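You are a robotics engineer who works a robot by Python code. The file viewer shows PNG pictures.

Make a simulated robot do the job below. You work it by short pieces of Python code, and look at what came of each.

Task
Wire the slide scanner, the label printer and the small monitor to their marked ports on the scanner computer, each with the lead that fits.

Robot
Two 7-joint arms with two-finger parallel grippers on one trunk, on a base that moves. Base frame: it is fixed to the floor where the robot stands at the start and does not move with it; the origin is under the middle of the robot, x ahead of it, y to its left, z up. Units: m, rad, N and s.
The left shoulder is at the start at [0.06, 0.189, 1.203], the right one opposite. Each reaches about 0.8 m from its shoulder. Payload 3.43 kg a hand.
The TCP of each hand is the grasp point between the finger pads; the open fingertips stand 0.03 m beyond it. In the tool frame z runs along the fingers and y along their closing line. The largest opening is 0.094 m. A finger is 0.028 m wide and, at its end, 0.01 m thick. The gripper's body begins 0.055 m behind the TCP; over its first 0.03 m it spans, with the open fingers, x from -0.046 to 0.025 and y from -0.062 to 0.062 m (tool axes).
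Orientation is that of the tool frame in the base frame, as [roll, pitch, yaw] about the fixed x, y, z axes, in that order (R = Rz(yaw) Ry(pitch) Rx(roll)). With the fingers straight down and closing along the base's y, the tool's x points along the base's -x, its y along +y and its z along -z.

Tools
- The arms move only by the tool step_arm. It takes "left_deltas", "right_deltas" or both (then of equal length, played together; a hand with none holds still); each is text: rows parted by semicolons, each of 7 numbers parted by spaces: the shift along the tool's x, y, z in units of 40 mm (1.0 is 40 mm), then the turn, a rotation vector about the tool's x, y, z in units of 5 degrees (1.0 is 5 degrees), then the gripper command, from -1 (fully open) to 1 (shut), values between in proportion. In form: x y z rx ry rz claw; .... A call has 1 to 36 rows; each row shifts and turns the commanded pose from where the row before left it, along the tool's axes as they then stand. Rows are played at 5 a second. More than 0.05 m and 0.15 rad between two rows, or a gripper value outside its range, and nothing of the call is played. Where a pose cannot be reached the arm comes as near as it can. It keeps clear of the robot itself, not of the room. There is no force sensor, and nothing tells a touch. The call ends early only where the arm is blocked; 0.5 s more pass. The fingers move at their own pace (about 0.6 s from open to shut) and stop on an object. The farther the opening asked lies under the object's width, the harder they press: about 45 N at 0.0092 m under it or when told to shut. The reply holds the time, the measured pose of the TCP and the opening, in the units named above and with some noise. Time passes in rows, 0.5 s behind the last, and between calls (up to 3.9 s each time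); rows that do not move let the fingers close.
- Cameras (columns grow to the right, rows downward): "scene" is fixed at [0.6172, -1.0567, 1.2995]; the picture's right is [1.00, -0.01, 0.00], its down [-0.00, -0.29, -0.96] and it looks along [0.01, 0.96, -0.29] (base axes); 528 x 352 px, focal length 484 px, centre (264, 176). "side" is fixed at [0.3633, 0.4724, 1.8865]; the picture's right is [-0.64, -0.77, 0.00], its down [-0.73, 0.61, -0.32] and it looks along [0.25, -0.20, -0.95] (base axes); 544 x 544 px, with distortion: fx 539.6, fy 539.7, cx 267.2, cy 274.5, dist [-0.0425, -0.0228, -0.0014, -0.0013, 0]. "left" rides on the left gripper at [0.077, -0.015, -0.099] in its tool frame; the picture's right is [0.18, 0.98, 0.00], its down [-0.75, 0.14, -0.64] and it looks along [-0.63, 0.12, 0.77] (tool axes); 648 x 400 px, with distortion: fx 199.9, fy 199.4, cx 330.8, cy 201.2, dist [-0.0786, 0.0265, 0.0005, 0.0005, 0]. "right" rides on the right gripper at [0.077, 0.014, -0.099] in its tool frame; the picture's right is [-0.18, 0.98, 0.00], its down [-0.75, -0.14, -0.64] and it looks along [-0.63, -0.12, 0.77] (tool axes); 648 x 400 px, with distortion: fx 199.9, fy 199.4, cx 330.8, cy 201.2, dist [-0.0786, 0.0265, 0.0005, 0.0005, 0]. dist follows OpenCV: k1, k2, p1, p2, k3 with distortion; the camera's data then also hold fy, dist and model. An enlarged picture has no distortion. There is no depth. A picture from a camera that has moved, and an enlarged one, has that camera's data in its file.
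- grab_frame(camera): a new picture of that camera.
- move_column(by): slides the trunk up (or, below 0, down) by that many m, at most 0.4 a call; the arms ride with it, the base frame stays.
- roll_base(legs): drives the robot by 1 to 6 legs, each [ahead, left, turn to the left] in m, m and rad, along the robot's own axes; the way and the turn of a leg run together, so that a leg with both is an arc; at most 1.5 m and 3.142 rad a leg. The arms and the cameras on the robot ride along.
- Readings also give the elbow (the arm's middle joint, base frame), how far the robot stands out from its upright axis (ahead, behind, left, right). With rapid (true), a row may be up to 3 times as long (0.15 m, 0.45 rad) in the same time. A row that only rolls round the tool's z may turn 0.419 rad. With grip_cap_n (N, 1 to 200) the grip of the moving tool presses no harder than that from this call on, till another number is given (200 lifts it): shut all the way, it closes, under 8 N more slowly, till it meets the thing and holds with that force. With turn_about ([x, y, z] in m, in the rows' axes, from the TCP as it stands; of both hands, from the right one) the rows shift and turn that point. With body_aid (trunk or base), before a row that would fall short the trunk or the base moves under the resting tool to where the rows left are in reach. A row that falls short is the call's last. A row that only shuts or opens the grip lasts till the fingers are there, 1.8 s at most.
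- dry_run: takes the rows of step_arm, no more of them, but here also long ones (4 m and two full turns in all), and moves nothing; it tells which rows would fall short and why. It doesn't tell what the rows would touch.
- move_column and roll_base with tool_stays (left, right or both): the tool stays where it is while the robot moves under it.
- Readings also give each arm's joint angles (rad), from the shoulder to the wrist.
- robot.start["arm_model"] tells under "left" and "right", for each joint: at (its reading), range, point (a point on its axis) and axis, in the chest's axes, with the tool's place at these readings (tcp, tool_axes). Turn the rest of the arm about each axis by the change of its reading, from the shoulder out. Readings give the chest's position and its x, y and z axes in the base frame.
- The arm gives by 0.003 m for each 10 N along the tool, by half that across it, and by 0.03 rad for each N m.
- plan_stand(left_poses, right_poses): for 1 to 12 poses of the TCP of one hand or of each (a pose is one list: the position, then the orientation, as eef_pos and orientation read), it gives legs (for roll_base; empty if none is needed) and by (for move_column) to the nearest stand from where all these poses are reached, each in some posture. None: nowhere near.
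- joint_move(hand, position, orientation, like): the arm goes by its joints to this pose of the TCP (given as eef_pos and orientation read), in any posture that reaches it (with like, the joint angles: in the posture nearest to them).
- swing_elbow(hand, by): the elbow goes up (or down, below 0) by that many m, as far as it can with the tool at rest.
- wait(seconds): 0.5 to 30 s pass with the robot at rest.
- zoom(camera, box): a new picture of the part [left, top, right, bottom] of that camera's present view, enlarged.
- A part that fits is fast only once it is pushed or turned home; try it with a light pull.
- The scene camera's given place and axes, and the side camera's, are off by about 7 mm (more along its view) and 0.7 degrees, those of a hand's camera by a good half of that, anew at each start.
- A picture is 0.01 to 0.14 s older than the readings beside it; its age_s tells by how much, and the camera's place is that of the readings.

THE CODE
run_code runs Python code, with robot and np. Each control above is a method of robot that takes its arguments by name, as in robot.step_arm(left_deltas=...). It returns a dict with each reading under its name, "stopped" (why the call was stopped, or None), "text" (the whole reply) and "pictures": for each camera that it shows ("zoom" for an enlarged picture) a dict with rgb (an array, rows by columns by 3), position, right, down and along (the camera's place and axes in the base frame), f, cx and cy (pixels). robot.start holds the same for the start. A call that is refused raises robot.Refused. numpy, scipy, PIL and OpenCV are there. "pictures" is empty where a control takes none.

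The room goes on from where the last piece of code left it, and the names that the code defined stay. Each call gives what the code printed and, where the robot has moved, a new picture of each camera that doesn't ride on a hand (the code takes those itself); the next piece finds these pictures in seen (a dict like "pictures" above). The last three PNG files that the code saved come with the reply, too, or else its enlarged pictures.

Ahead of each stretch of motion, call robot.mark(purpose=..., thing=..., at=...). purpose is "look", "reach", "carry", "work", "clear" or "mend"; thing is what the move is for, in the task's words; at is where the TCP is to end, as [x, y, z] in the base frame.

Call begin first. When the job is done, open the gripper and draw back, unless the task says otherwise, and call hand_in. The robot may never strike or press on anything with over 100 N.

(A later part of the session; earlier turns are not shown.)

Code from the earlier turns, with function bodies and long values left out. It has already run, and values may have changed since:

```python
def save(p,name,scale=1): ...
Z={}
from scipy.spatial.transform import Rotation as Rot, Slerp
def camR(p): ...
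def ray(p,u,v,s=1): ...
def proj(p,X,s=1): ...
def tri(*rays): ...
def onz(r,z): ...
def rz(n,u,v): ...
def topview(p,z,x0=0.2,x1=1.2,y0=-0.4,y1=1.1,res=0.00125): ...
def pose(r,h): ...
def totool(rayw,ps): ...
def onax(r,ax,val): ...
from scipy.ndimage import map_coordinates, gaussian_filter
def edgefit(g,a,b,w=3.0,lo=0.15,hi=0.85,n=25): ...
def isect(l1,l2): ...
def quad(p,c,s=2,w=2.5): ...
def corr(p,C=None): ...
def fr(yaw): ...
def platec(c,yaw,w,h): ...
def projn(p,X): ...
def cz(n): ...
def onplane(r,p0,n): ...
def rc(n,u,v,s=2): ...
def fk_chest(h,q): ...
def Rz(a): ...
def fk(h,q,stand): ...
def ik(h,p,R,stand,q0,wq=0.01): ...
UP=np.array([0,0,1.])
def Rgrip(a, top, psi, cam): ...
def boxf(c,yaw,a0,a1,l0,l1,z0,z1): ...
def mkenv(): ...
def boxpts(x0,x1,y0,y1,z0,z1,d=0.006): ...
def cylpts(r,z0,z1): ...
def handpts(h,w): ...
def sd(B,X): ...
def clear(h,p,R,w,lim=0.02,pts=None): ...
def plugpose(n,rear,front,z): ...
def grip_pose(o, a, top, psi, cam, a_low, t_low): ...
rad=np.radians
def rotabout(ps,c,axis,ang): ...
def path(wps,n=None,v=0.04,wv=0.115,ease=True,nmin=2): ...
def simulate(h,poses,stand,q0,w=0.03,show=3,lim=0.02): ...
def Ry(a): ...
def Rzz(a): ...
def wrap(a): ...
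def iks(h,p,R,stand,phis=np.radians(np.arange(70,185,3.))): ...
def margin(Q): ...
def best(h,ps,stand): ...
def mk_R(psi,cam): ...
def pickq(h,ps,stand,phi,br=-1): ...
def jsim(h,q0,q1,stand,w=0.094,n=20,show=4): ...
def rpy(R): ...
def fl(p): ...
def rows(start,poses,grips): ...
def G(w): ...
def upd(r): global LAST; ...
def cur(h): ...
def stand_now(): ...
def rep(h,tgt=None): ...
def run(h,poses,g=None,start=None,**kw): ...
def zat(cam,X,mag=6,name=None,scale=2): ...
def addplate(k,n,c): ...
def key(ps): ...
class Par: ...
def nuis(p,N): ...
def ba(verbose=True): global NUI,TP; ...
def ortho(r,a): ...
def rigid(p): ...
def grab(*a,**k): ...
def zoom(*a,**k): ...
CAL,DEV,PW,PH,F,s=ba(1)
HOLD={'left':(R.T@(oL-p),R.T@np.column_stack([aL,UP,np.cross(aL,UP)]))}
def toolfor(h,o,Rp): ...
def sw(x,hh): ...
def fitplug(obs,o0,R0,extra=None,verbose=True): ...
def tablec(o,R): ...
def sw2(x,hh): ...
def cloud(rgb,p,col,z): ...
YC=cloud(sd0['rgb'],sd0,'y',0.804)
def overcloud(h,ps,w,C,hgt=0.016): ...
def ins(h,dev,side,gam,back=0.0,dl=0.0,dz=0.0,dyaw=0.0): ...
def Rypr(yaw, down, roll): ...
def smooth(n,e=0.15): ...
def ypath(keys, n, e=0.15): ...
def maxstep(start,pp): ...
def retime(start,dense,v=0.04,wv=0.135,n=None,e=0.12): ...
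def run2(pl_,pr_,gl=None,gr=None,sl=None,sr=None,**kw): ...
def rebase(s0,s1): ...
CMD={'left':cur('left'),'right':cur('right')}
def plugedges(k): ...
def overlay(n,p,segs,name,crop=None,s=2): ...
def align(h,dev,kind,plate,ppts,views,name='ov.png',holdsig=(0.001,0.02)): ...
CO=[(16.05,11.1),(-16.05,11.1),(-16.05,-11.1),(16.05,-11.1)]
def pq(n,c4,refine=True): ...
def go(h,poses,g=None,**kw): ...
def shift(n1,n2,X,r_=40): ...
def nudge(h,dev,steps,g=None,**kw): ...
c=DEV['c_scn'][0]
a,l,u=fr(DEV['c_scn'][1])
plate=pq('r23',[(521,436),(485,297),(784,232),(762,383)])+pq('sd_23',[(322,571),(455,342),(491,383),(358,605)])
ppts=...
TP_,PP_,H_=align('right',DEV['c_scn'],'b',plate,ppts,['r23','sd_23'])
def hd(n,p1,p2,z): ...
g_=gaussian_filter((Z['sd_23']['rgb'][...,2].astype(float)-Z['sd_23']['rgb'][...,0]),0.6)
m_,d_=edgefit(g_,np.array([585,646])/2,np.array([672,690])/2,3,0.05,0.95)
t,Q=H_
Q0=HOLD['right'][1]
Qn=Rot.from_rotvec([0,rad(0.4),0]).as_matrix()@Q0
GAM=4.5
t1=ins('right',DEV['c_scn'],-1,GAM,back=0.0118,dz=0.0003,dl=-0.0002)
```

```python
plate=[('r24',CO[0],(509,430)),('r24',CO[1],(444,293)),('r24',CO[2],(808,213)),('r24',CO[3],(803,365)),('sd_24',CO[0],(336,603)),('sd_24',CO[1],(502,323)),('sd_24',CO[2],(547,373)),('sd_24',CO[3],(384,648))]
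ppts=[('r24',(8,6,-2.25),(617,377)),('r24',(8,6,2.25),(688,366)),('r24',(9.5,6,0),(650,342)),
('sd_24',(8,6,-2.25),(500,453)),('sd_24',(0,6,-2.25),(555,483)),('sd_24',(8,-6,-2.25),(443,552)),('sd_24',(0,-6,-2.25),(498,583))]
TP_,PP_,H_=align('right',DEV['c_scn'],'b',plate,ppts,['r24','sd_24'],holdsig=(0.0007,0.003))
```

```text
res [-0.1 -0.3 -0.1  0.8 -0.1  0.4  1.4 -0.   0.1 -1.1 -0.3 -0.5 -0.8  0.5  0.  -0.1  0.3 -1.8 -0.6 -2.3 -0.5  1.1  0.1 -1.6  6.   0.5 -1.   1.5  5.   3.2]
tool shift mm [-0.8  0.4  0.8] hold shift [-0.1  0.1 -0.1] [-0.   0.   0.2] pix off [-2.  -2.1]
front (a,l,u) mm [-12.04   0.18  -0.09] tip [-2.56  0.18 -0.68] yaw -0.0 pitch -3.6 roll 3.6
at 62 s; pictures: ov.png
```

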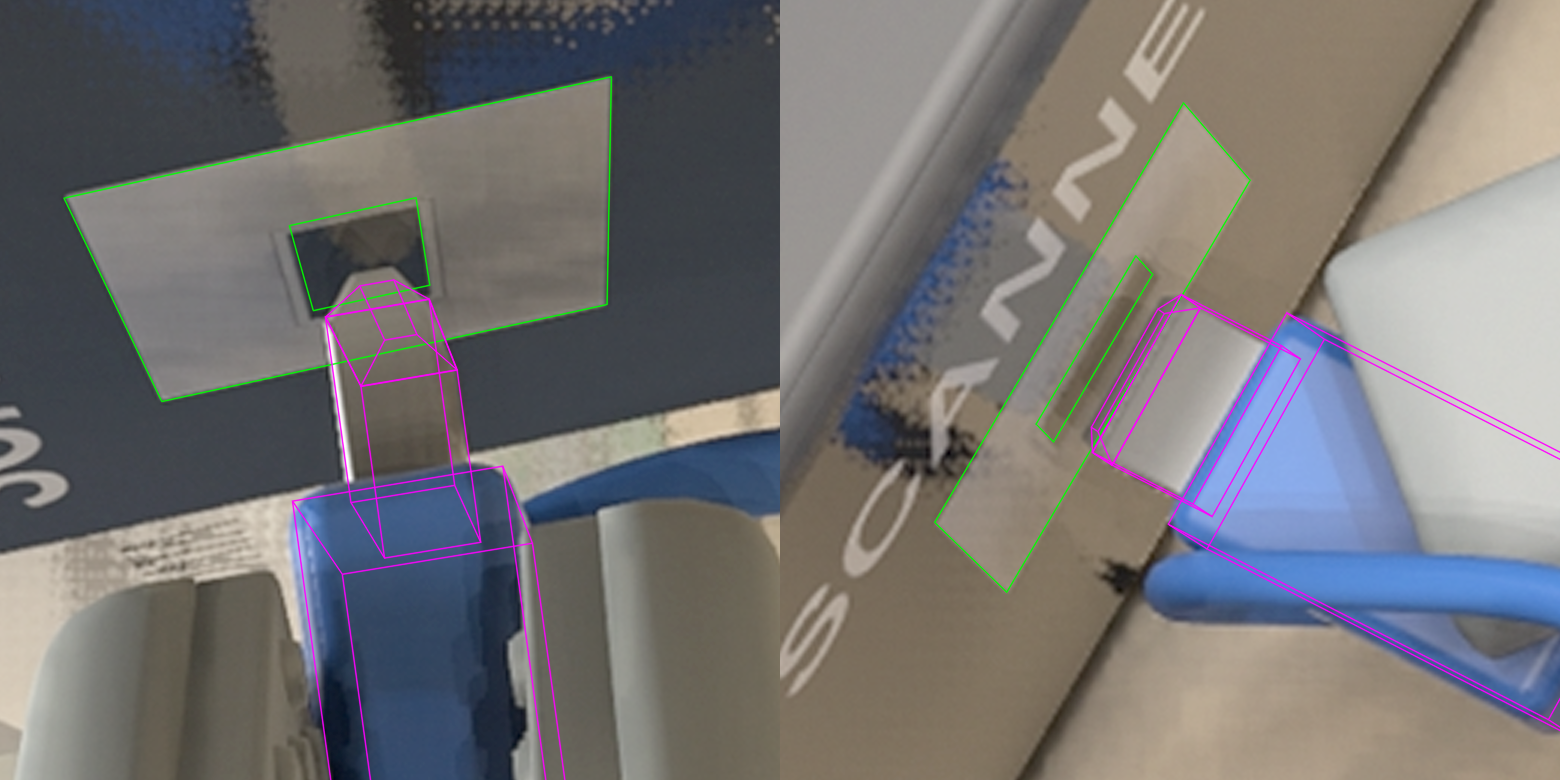

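```python
HOLD['right']=H_; CMD['right']=TP_; X0=TP_
robot.mark(purpose='work',thing='blue lead, plug into the SCANNER port of the computer',at=fl(ins('right',DEV['c_scn'],-1,GAM)[0]))
nudge('right',DEV['c_scn'],[(1,-0.1,0.4),(2.8,-0.1,0.4),(5,0.0,0.4),(7.5,0.4,0.4),(10,0.8,0.4),(12,1.1,0.4),(12,1.1,0.4)],grip_cap_n=20)
zat('right',c-a*0.004,6,'r25'); zat('side',c-a*0.012,10,'sd_25')
def moved(n1,n2,X,dev,r_=40):
    d,q=shift(n1,n2,X,r_); p=corr(Z[n1]); uv=proj(p,X); k=np.linalg.norm(X-p['position'])/p['f']*1000
    Y=onz(ray(p,*(uv+d/k)),X[2]); a,l,u=fr(dev[1]); return np.round(np.array([a,l])@(Y-X)*1000,2),q
print(moved('sd_24','sd_25',c-a*0.03-l*0.005+UP*0.01,DEV['c_scn'],50))
```

```text
right p=[0.6772 0.4649 0.8432] w=0.0094 q=[-0.45  1.68  0.29  0.75 -0.92 -1.22 -1.23] err mm [-4.4 -2.  -1.3] deg [ 0.36 -0.03  0.66] | stand [0.1696 0.269  0.002  1.2011] t 63.9 stopped None
(array([6.3 , 0.16]), 0.99)
at 64 s; pictures: scene, side, r25.png, sd_25.png
```

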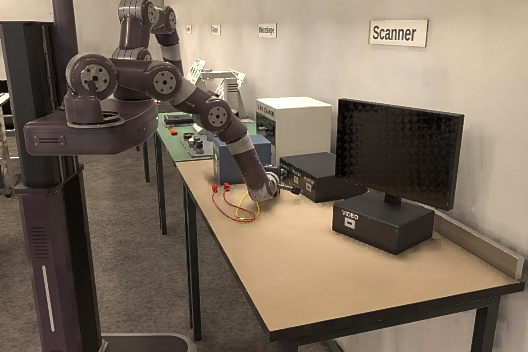

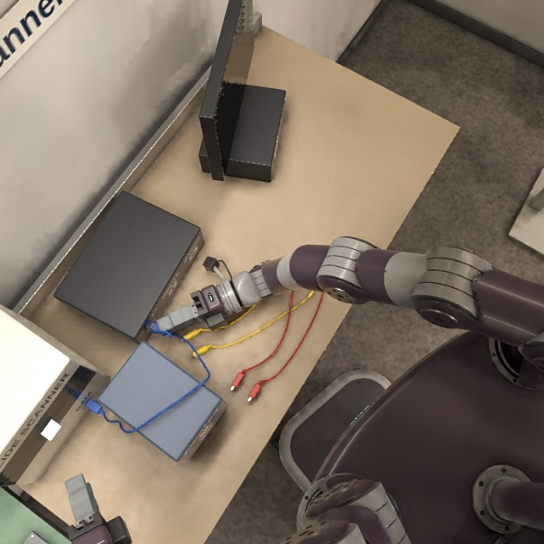

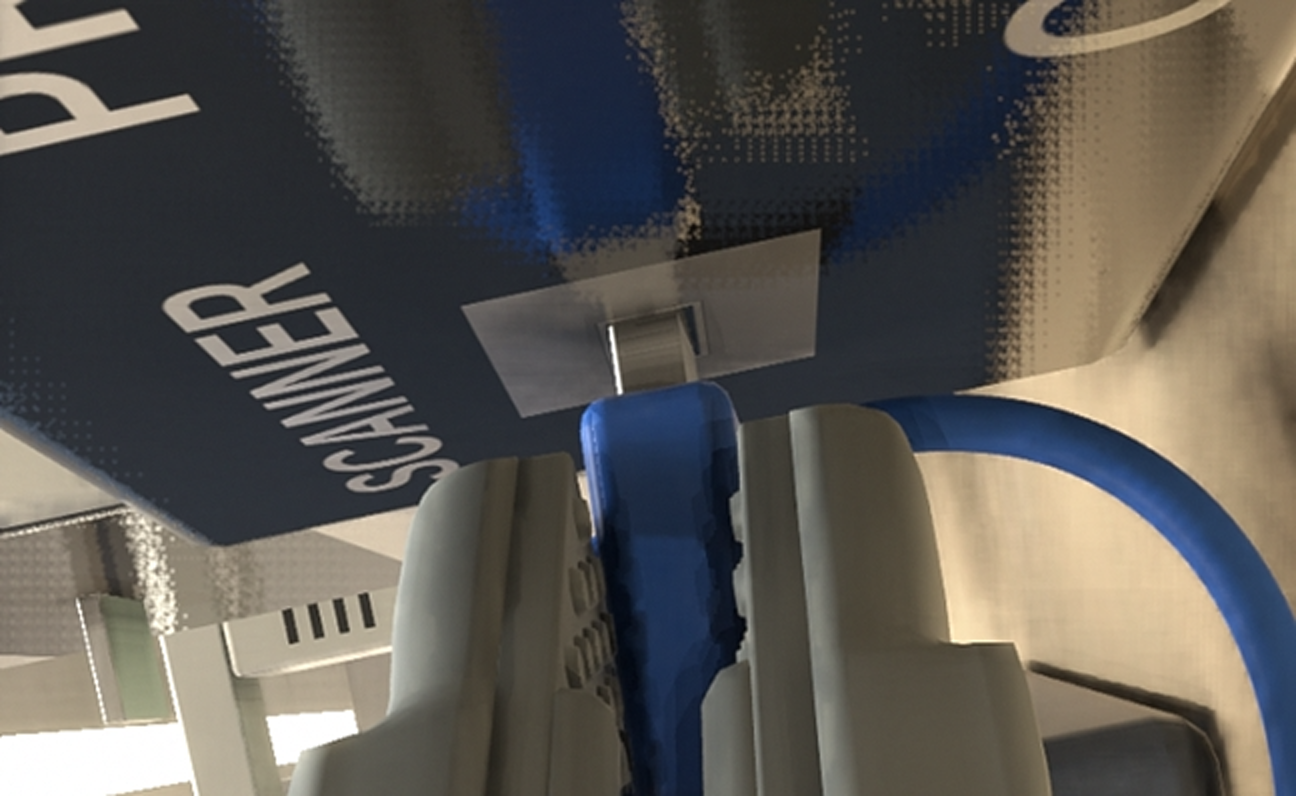

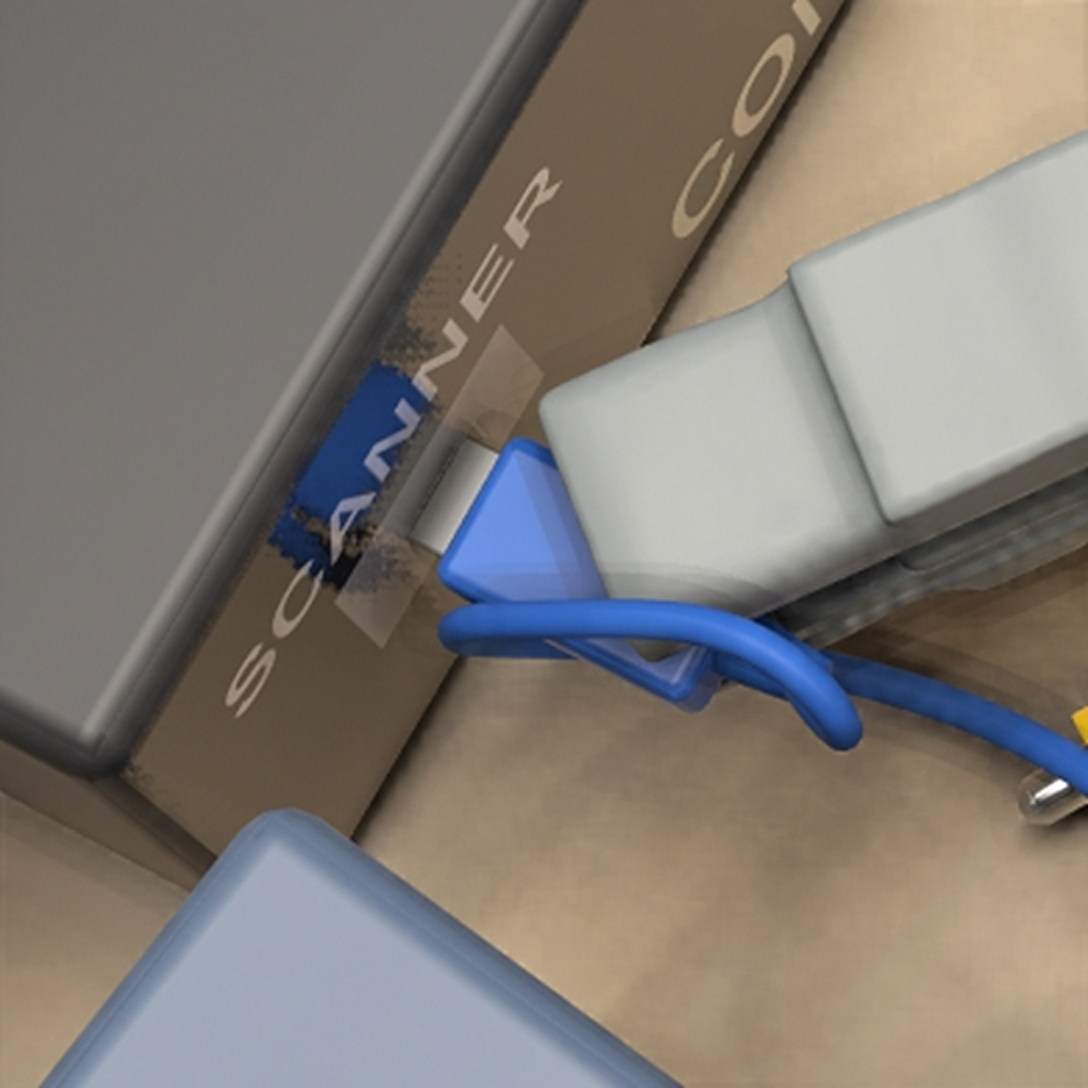

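```python
print('computer',moved('sd_24','sd_25',c+l*0.03+UP*0.04,DEV['c_scn'],40),moved('sd_24','sd_25',c-l*0.045-UP*0.02,DEV['c_scn'],30))
print('printer',shift('sd_24','sd_25',F['p_BR_top'],30))
print('scanner earlier',shift('sd_15','sd_22',DEV['scn'][0]+fr(DEV['scn'][1])[1]*0.018+UP*0.02,25))
```

```text
computer (array([0.22, 0.06]), 0.99) (array([0.08, 0.14]), 0.99)
printer (array([-0.01,  0.  ]), 1.0)
scanner earlier (array([-0.01, -0.01]), 0.94)
at 64 s; pictures: none, as the robot has not moved
```

```python
nudge('right',DEV['c_scn'],[(1.5,0.1,0),(3,0.2,-0.1),(4.5,0.3,-0.1),(6,0.4,-0.1),(7,0.4,-0.1),(7,0.4,-0.1)],grip_cap_n=24)
zat('right',c-a*0.004,6,'r26'); zat('side',c-a*0.012,10,'sd_26')
print(moved('sd_24','sd_26',c-a*0.03-l*0.005+UP*0.01,DEV['c_scn'],50))
print('computer',moved('sd_24','sd_26',c+l*0.03+UP*0.04,DEV['c_scn'],40),moved('sd_24','sd_26',c-l*0.045-UP*0.02,DEV['c_scn'],30))
```

```text
right p=[0.6824 0.4678 0.8435] w=0.0093 q=[-0.45  1.71  0.26  0.72 -0.93 -1.2  -1.2 ] err mm [-5.5 -2.2 -0.9] deg [ 0.36 -0.03  0.72] | stand [0.1697 0.2692 0.002  1.2002] t 65.2 stopped None
(array([13.21,  1.57]), 0.99)
computer (array([3.51, 1.72]), 0.99) (array([2.38, 1.58]), 0.97)
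at 65 s; pictures: scene, side, r26.png, sd_26.png
```

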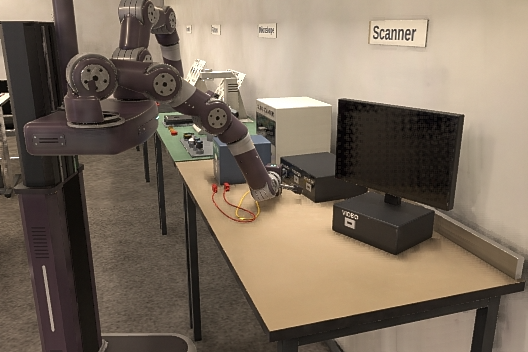

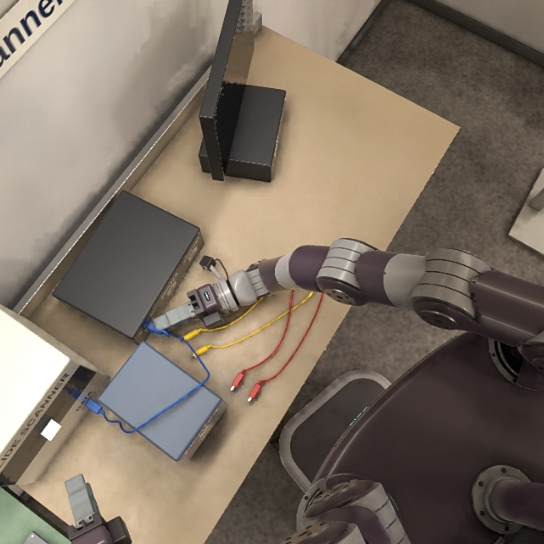

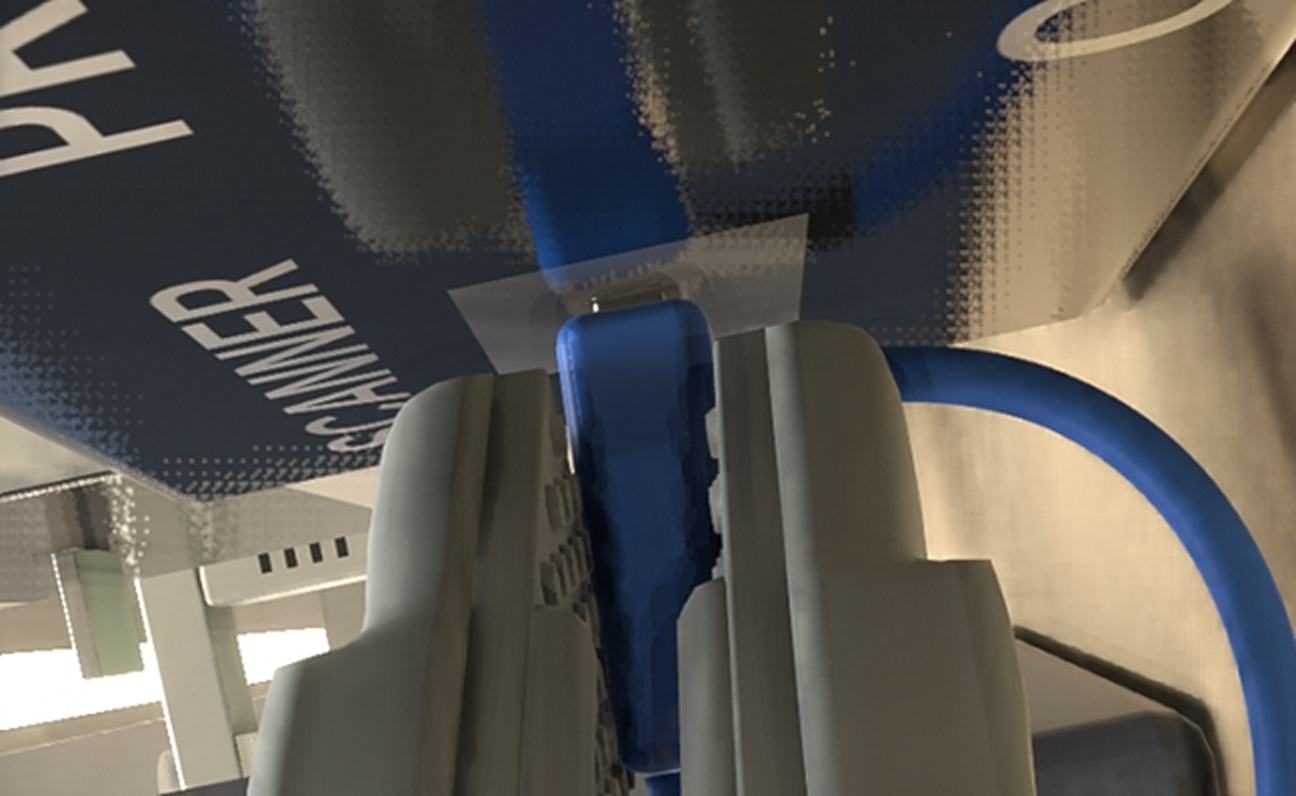

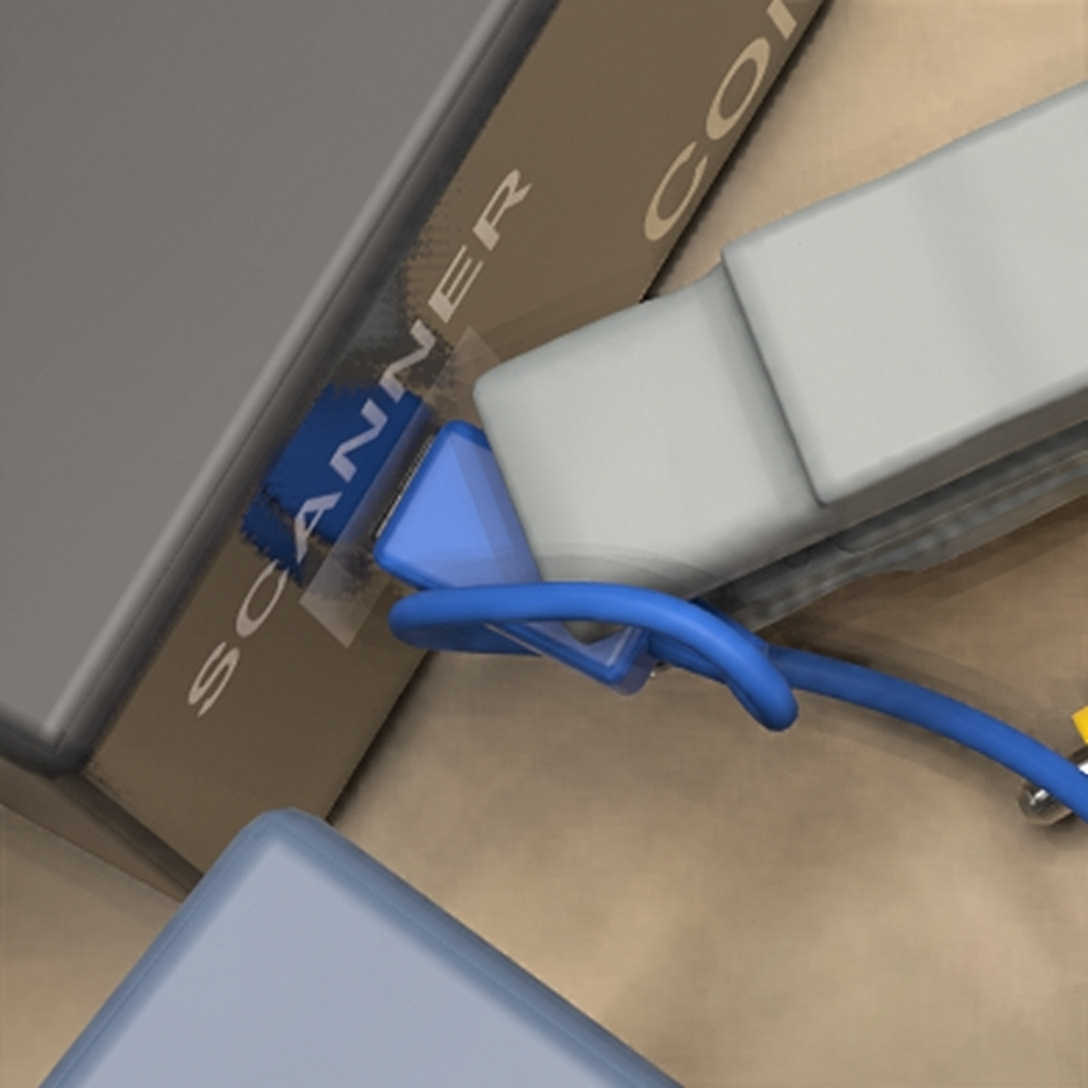

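```python
p,R=CMD['right']; o_=p+R@HOLD['right'][0]
t2=rotabout(CMD['right'],o_,UP,rad(-0.8))
pp=[t2,t2]+[(t2[0]+a*d_/1000+l*d_*0.25/1000,t2[1]) for d_ in (0.8,1.6,2.4,2.4)]
go('right',pp,grip_cap_n=11)
zat('right',c-a*0.002,6,'r27'); zat('side',c-a*0.012,10,'sd_27')
print(moved('sd_24','sd_27',c-a*0.03-l*0.005+UP*0.01,DEV['c_scn'],50),moved('sd_24','sd_27',c-a*0.016+l*0.002+UP*0.004,DEV['c_scn'],18))
print('computer',moved('sd_24','sd_27',c+l*0.03+UP*0.04,DEV['c_scn'],40),moved('sd_24','sd_27',c-l*0.045-UP*0.02,DEV['c_scn'],30))
```

```text
right p=[0.6851 0.4704 0.8432] w=0.0093 q=[-0.46  1.7   0.26  0.72 -0.91 -1.19 -1.21] err mm [-4.3 -1.4 -1.2] deg [ 0.2  -0.16  0.49] | stand [0.1697 0.2691 0.002  1.2002] t 66.5 stopped None
(array([15.47,  2.26]), 0.99) (array([13.98,  3.19]), 0.82)
computer (array([3.46, 1.63]), 0.99) (array([2.42, 1.56]), 0.97)
at 67 s; pictures: scene, side, r27.png, sd_27.png
```

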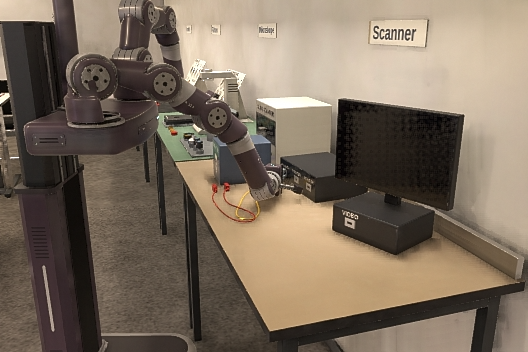

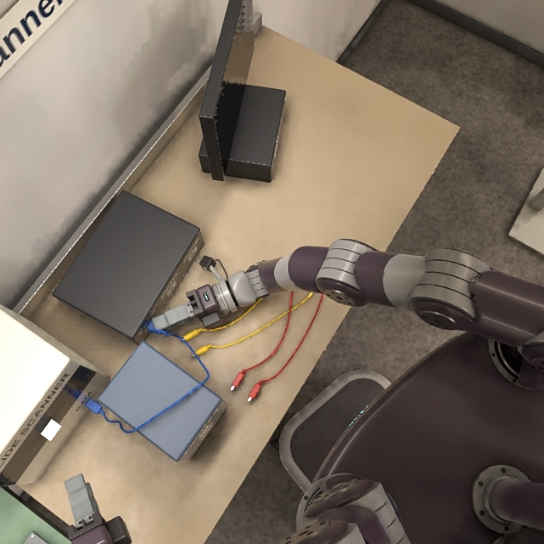

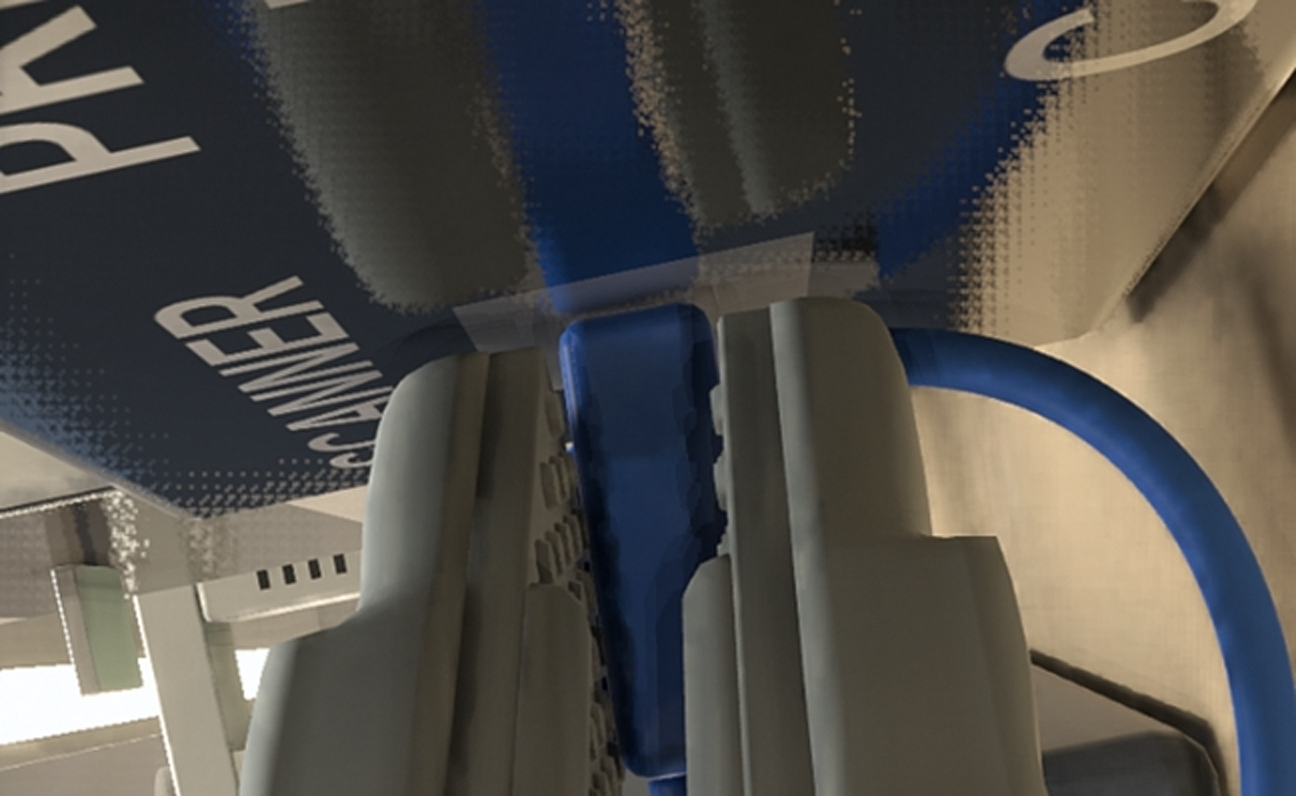

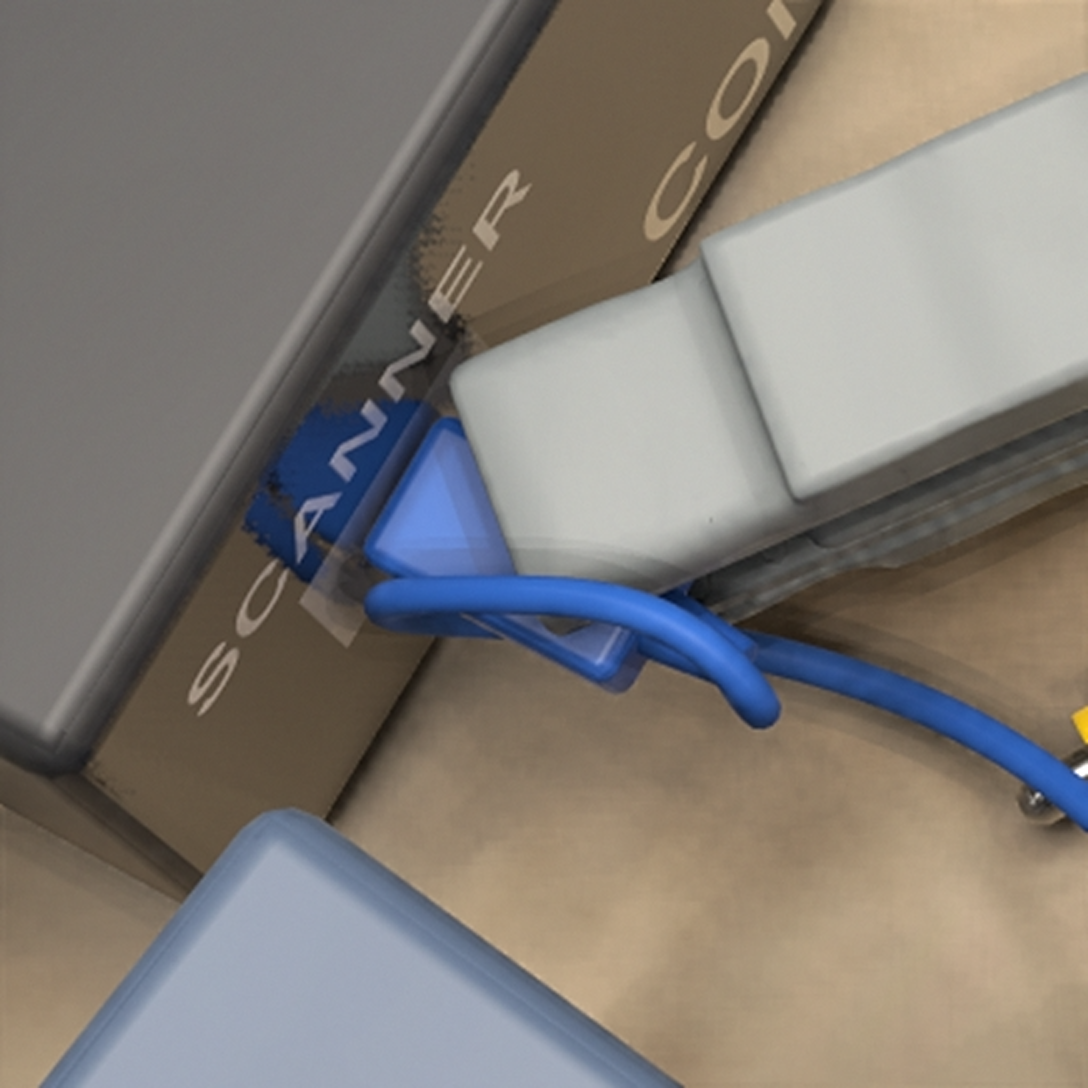

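```python
def gap(n,p1,p2,dev,ztop,dc=(0,0)):
    c_,y_=dev; a_,l_,_=fr(y_); im=Z[n]['rgb'].astype(float); g_=gaussian_filter(im[...,2]+im[...,1]*0.3,0.6)
    m_,d_=edgefit(g_,np.array(p1)/2,np.array(p2)/2,2.5,0.1,0.9)
    return [round(float((onz(rc(n,*((m_+d_*s_)*2)),ztop)-c_)@a_*1000-dc[0]),2) for s_ in(-15,15)]
print('scanner plug',gap('sd_22',(481,412),(394,524),DEV['scn'],0.8404+0.0036))
print('computer plug',gap('sd_27',(434,424),(368,536),DEV['c_scn'],0.8404+0.0036,(3.1,0)))
print('before',gap('sd_26',(445,428),(378,540),DEV['c_scn'],0.8404+0.0036,(3.1,0)),gap('sd_24',(566,472),(499,586),DEV['c_scn'],0.8404+0.0036))
for n,X,dev in (('sd_22',(308,604),DEV['scn']),('sd_22',(381,620),DEV['scn']),('sd_27',(299,600),DEV['c_scn']),('sd_27',(347,646),DEV['c_scn']),('sd_24',(336,603),DEV['c_scn']),('sd_24',(384,648),DEV['c_scn'])):
    print(n,[np.round(np.array(fr(dev[1])[:2])@(onz(rc(n,*X),0.8404+s_)-dev[0])*1000,2) for s_ in(0.0111,-0.0111)])
zoom('right',[300,145,330,175],'r27b')
```

```text
scanner plug [-0.19, -0.14]
computer plug [0.19, 0.14]
before [-0.67, -0.58] [-11.43, -11.43]
sd_22 [array([-0.35, 15.82]), array([ 6.95, 18.62])]
sd_22 [array([-7.28, 13.17]), array([-0.12, 15.91])]
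sd_27 [array([ 3.63, 17.53]), array([10.56, 15.66])]
sd_27 [array([-3.06, 19.35]), array([ 3.73, 17.52])]
sd_24 [array([ 0.18, 16.11]), array([ 7.04, 14.21])]
sd_24 [array([-6.45, 17.84]), array([ 0.26, 15.98])]
at 67 s; pictures: r27b.png
```

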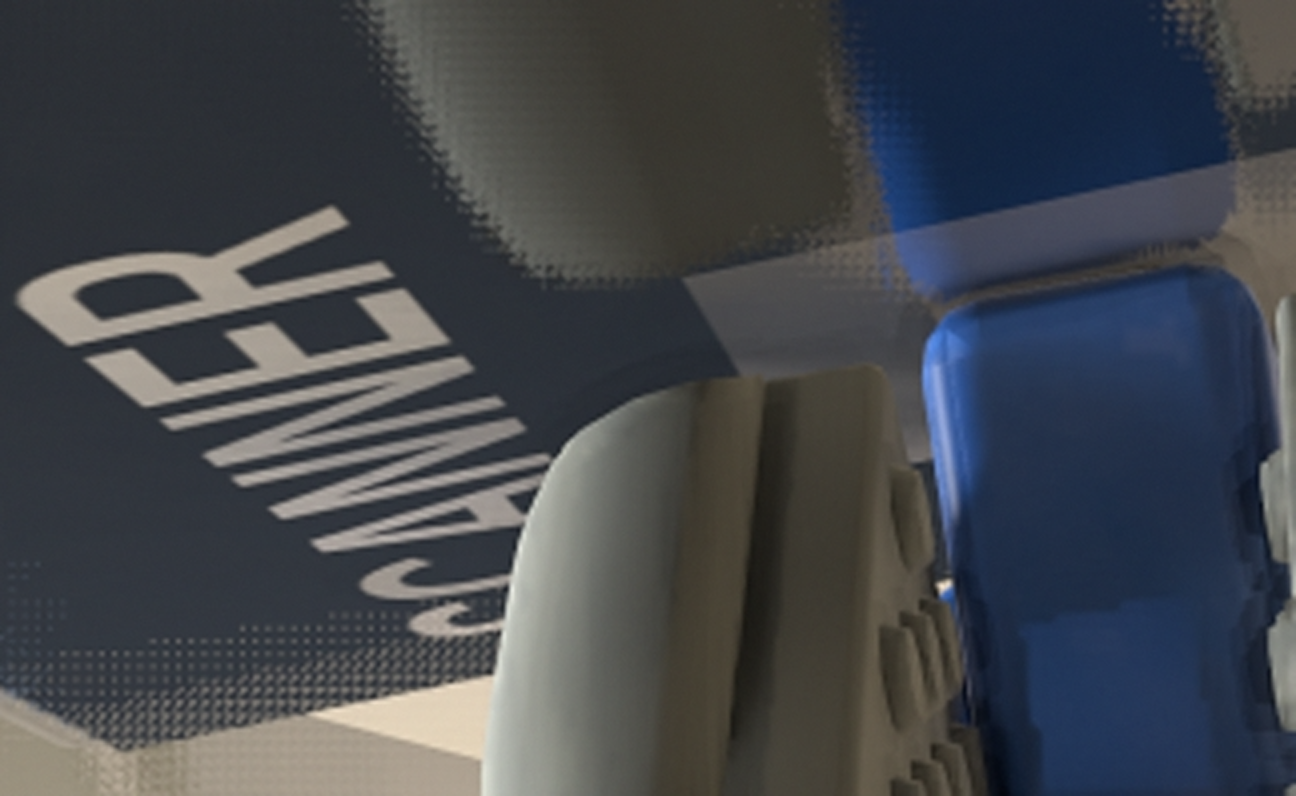

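```python
print(sorted(Z.keys()))
c,y_=DEV['c_scn']; a,l,u=fr(y_)
p=grab('side','k_side0'); save(p,'k_side0.png',2)
p=grab('scene','k_scene0'); save(p,'k_scene0.png',2)
zat('side',c-a*0.012,10,'pl0')
```

```text
['L0', 'L1', 'L13', 'L14', 'L2', 'R0', 'l14', 'l15', 'l16', 'l17', 'l18', 'l19', 'l1_a', 'l1_b', 'l1_c', 'l2_a', 'l2_scr', 'l3_a', 'l4_a', 'l5_a', 'l_prn', 'l_red', 'r10_a', 'r11_a', 'r12', 'r22', 'r23', 'r24', 'r25', 'r26', 'r27', 'r27b', 'r2_fin', 'r2_scr', 'r6_a', 'r7_a', 'r8_a', 'r9_a', 'r_comp', 'sc_12', 'sc_12b', 'sc_22', 'sc_23', 'sc_5', 'sc_L1', 'sc_L2', 'sc_L3', 'sc_L4', 'sc_R10', 'sc_R11', 'sc_R6', 'sc_R7', 'sc_R8', 'sc_R8b', 'sc_R9', 'sc_blue', 'sc_cab8', 'sc_comp', 'sc_grL', 'sc_grR', 'sc_hold', 'sc_mon', 'sc_prn', 'sc_red', 'sc_ry', 'sd_12b', 'sd_14', 'sd_15', 'sd_15b', 'sd_16', 'sd_17', 'sd_18', 'sd_19', 'sd_20', 'sd_21', 'sd_22', 'sd_23', 'sd_24', 'sd_25', 'sd_26', 'sd_27', 'sd_5', 'sd_7', 'sd_L1', 'sd_L2', 'sd_blue', 'sd_comp1', 'sd_comp2', 'sd_data', 'sd_grL', 'sd_hold', 'sd_mon', 'sd_prn', 'sd_red', 'sd_ry', 'sd_scan']
at 67 s; pictures: k_side0.png, k_scene0.png, pl0.png
```

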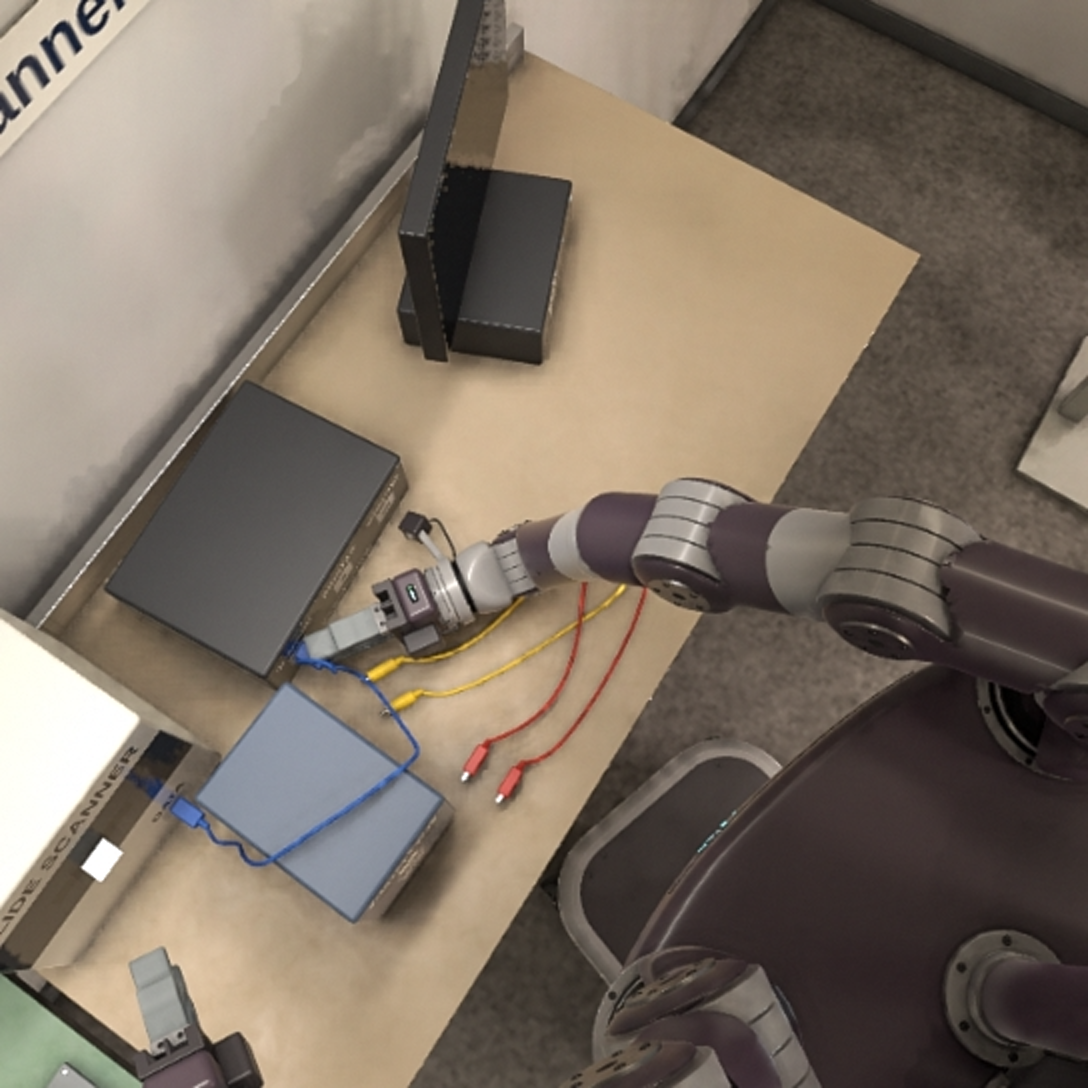

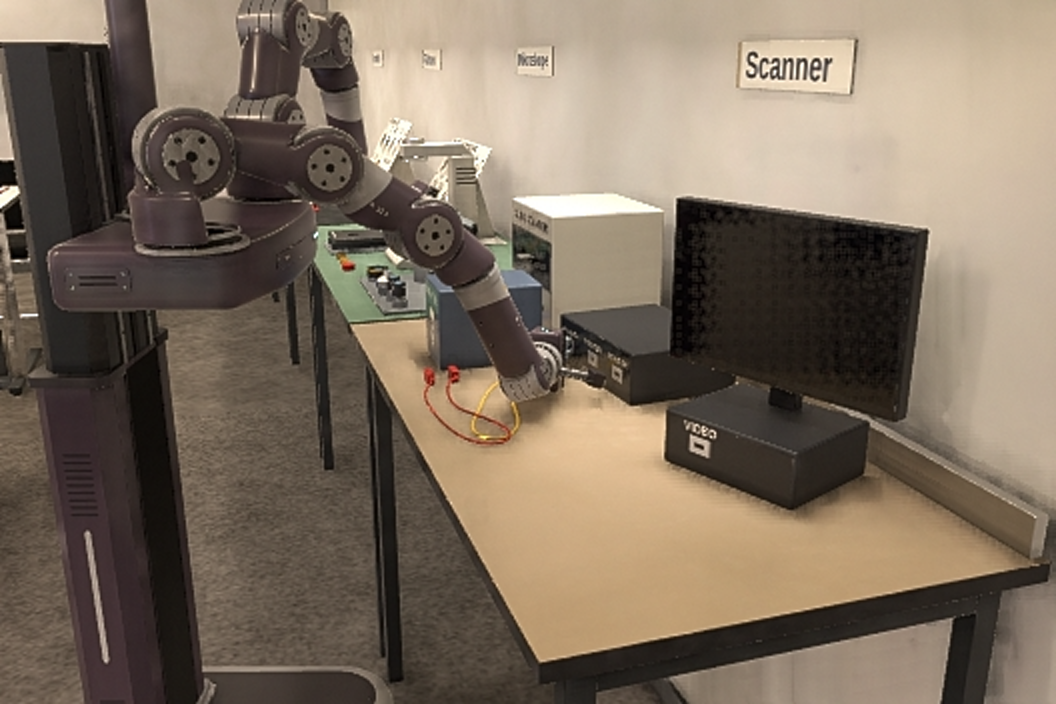

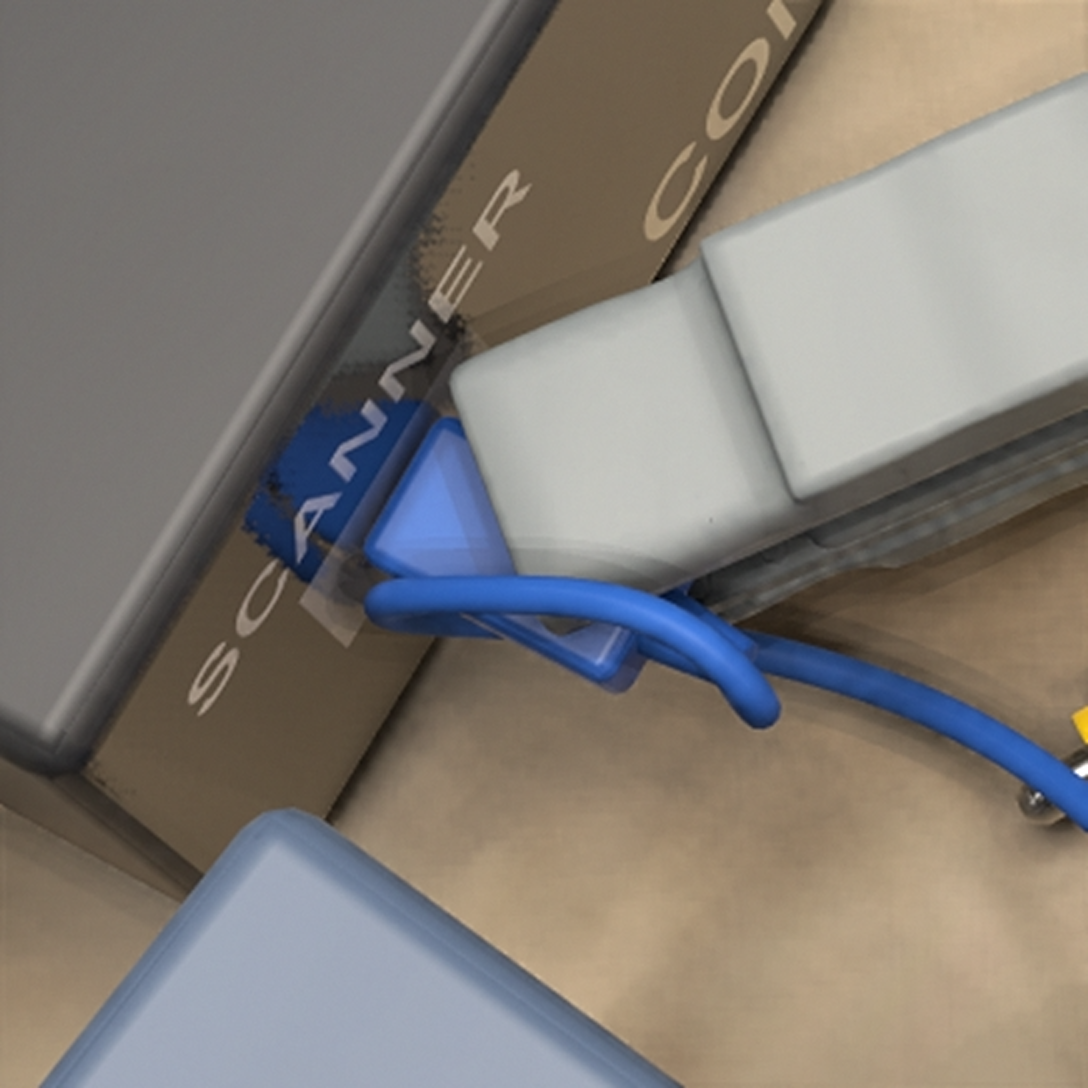

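```python
p0=cur('right')[0].copy()
robot.mark(purpose='work',thing='scanner lead (blue) in the computer SCANNER port: light pull',at=fl(CMD['right'][0]-a*0.0076))
nudge('right',DEV['c_scn'],[(-2.5,0,0),(-5.5,0,0),(-7.0,0,0),(-7.6,0,0)],grip_cap_n=14)
M=np.array([a,l,u]); print('tcp moved',M@(cur('right')[0]-p0)*1000,'cmd-act',M@(CMD['right'][0]-cur('right')[0])*1000)
zat('side',c-a*0.012,10,'pl1')
for X,r_ in ((c-a*0.004+l*0.003+u*0.0045,30),(c+l*0.030+u*0.02,40),(c-a*0.02-l*0.012+u*0.016,40)):
    print(moved('pl0','pl1',X,DEV['c_scn'],r_))
```

```text
right p=[0.6849 0.4707 0.8433] w=0.0092 q=[-0.46  1.68  0.28  0.74 -0.89 -1.2  -1.23] err mm [ 2.5  1.9 -1.1] deg [ 0.09 -0.31 -0.2 ] | stand [0.1699 0.2692 0.002  1.2016] t 67.4 stopped None
tcp moved [-0.0675  0.3542  0.1   ] cmd-act [-3.0235 -0.768   1.0777]
(array([0.1 , 0.17]), 0.99)
(array([-0.01, -0.01]), 1.0)
(array([0.04, 0.15]), 0.97)
at 67 s; pictures: scene, side, pl1.png
```

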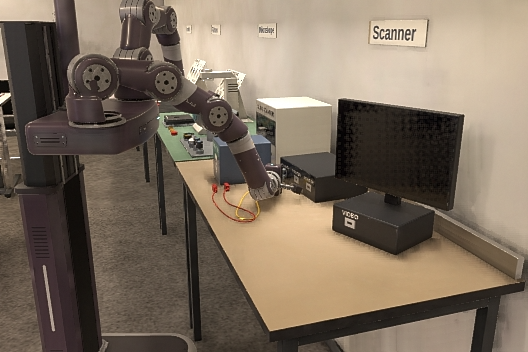

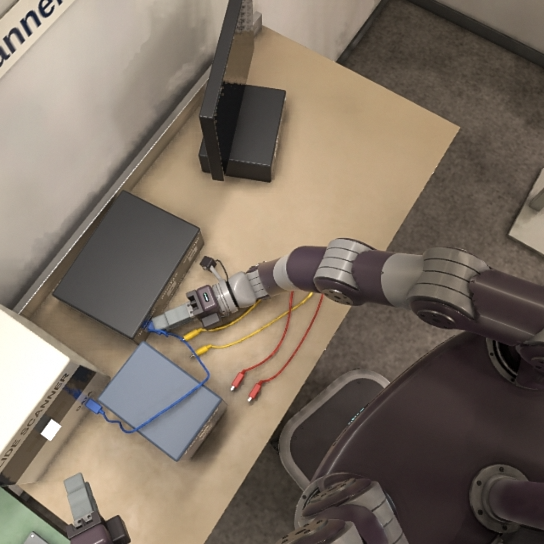

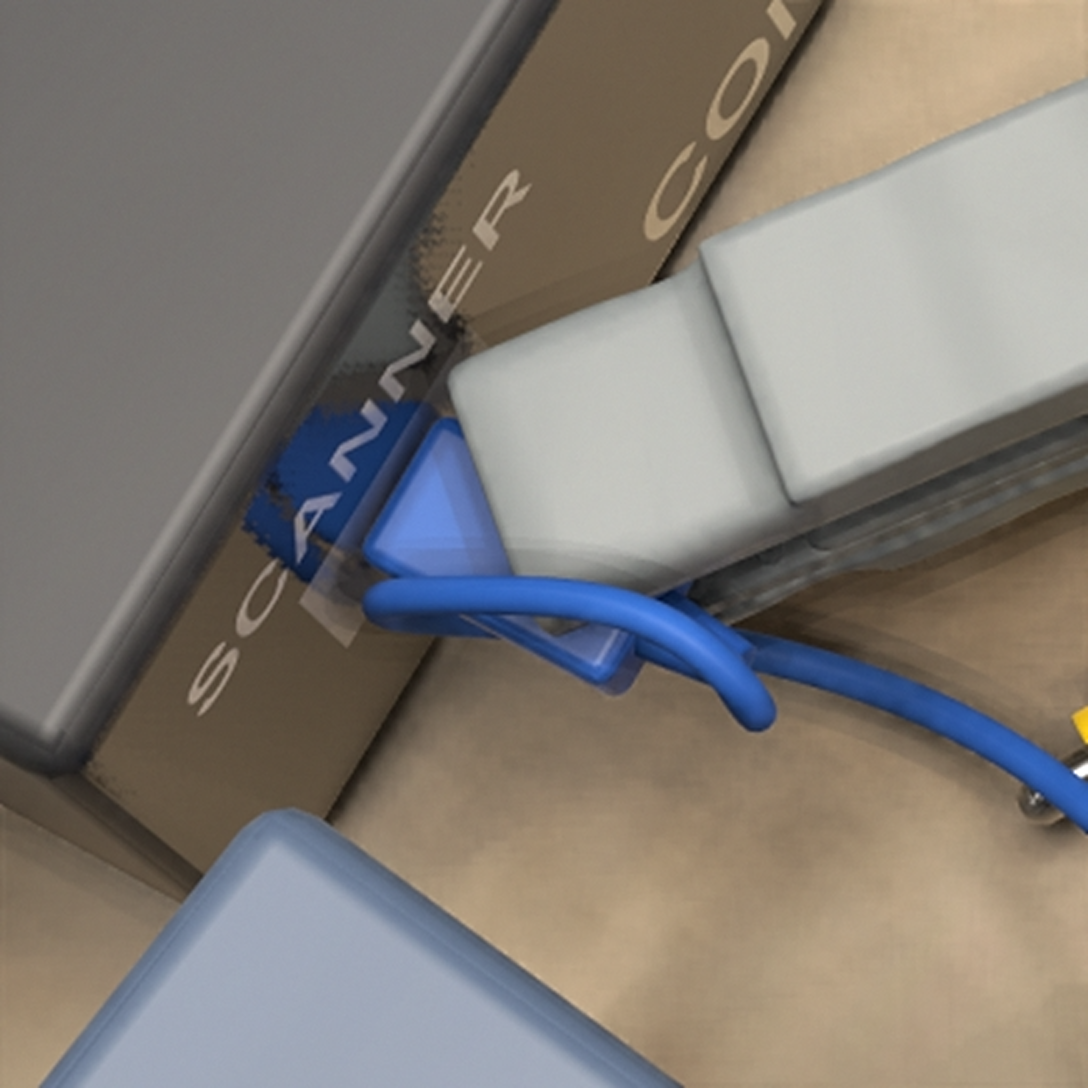

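```python
zat('side',np.array([0.49,0.43,0.81]),8,'sd_red2')
zat('scene',np.array([0.50,0.43,0.81]),10,'sc_red2')
zat('side',np.array([0.60,0.46,0.83]),4,'sd_yb')
```

```text
at 67 s; pictures: sd_red2.png, sc_red2.png, sd_yb.png
```

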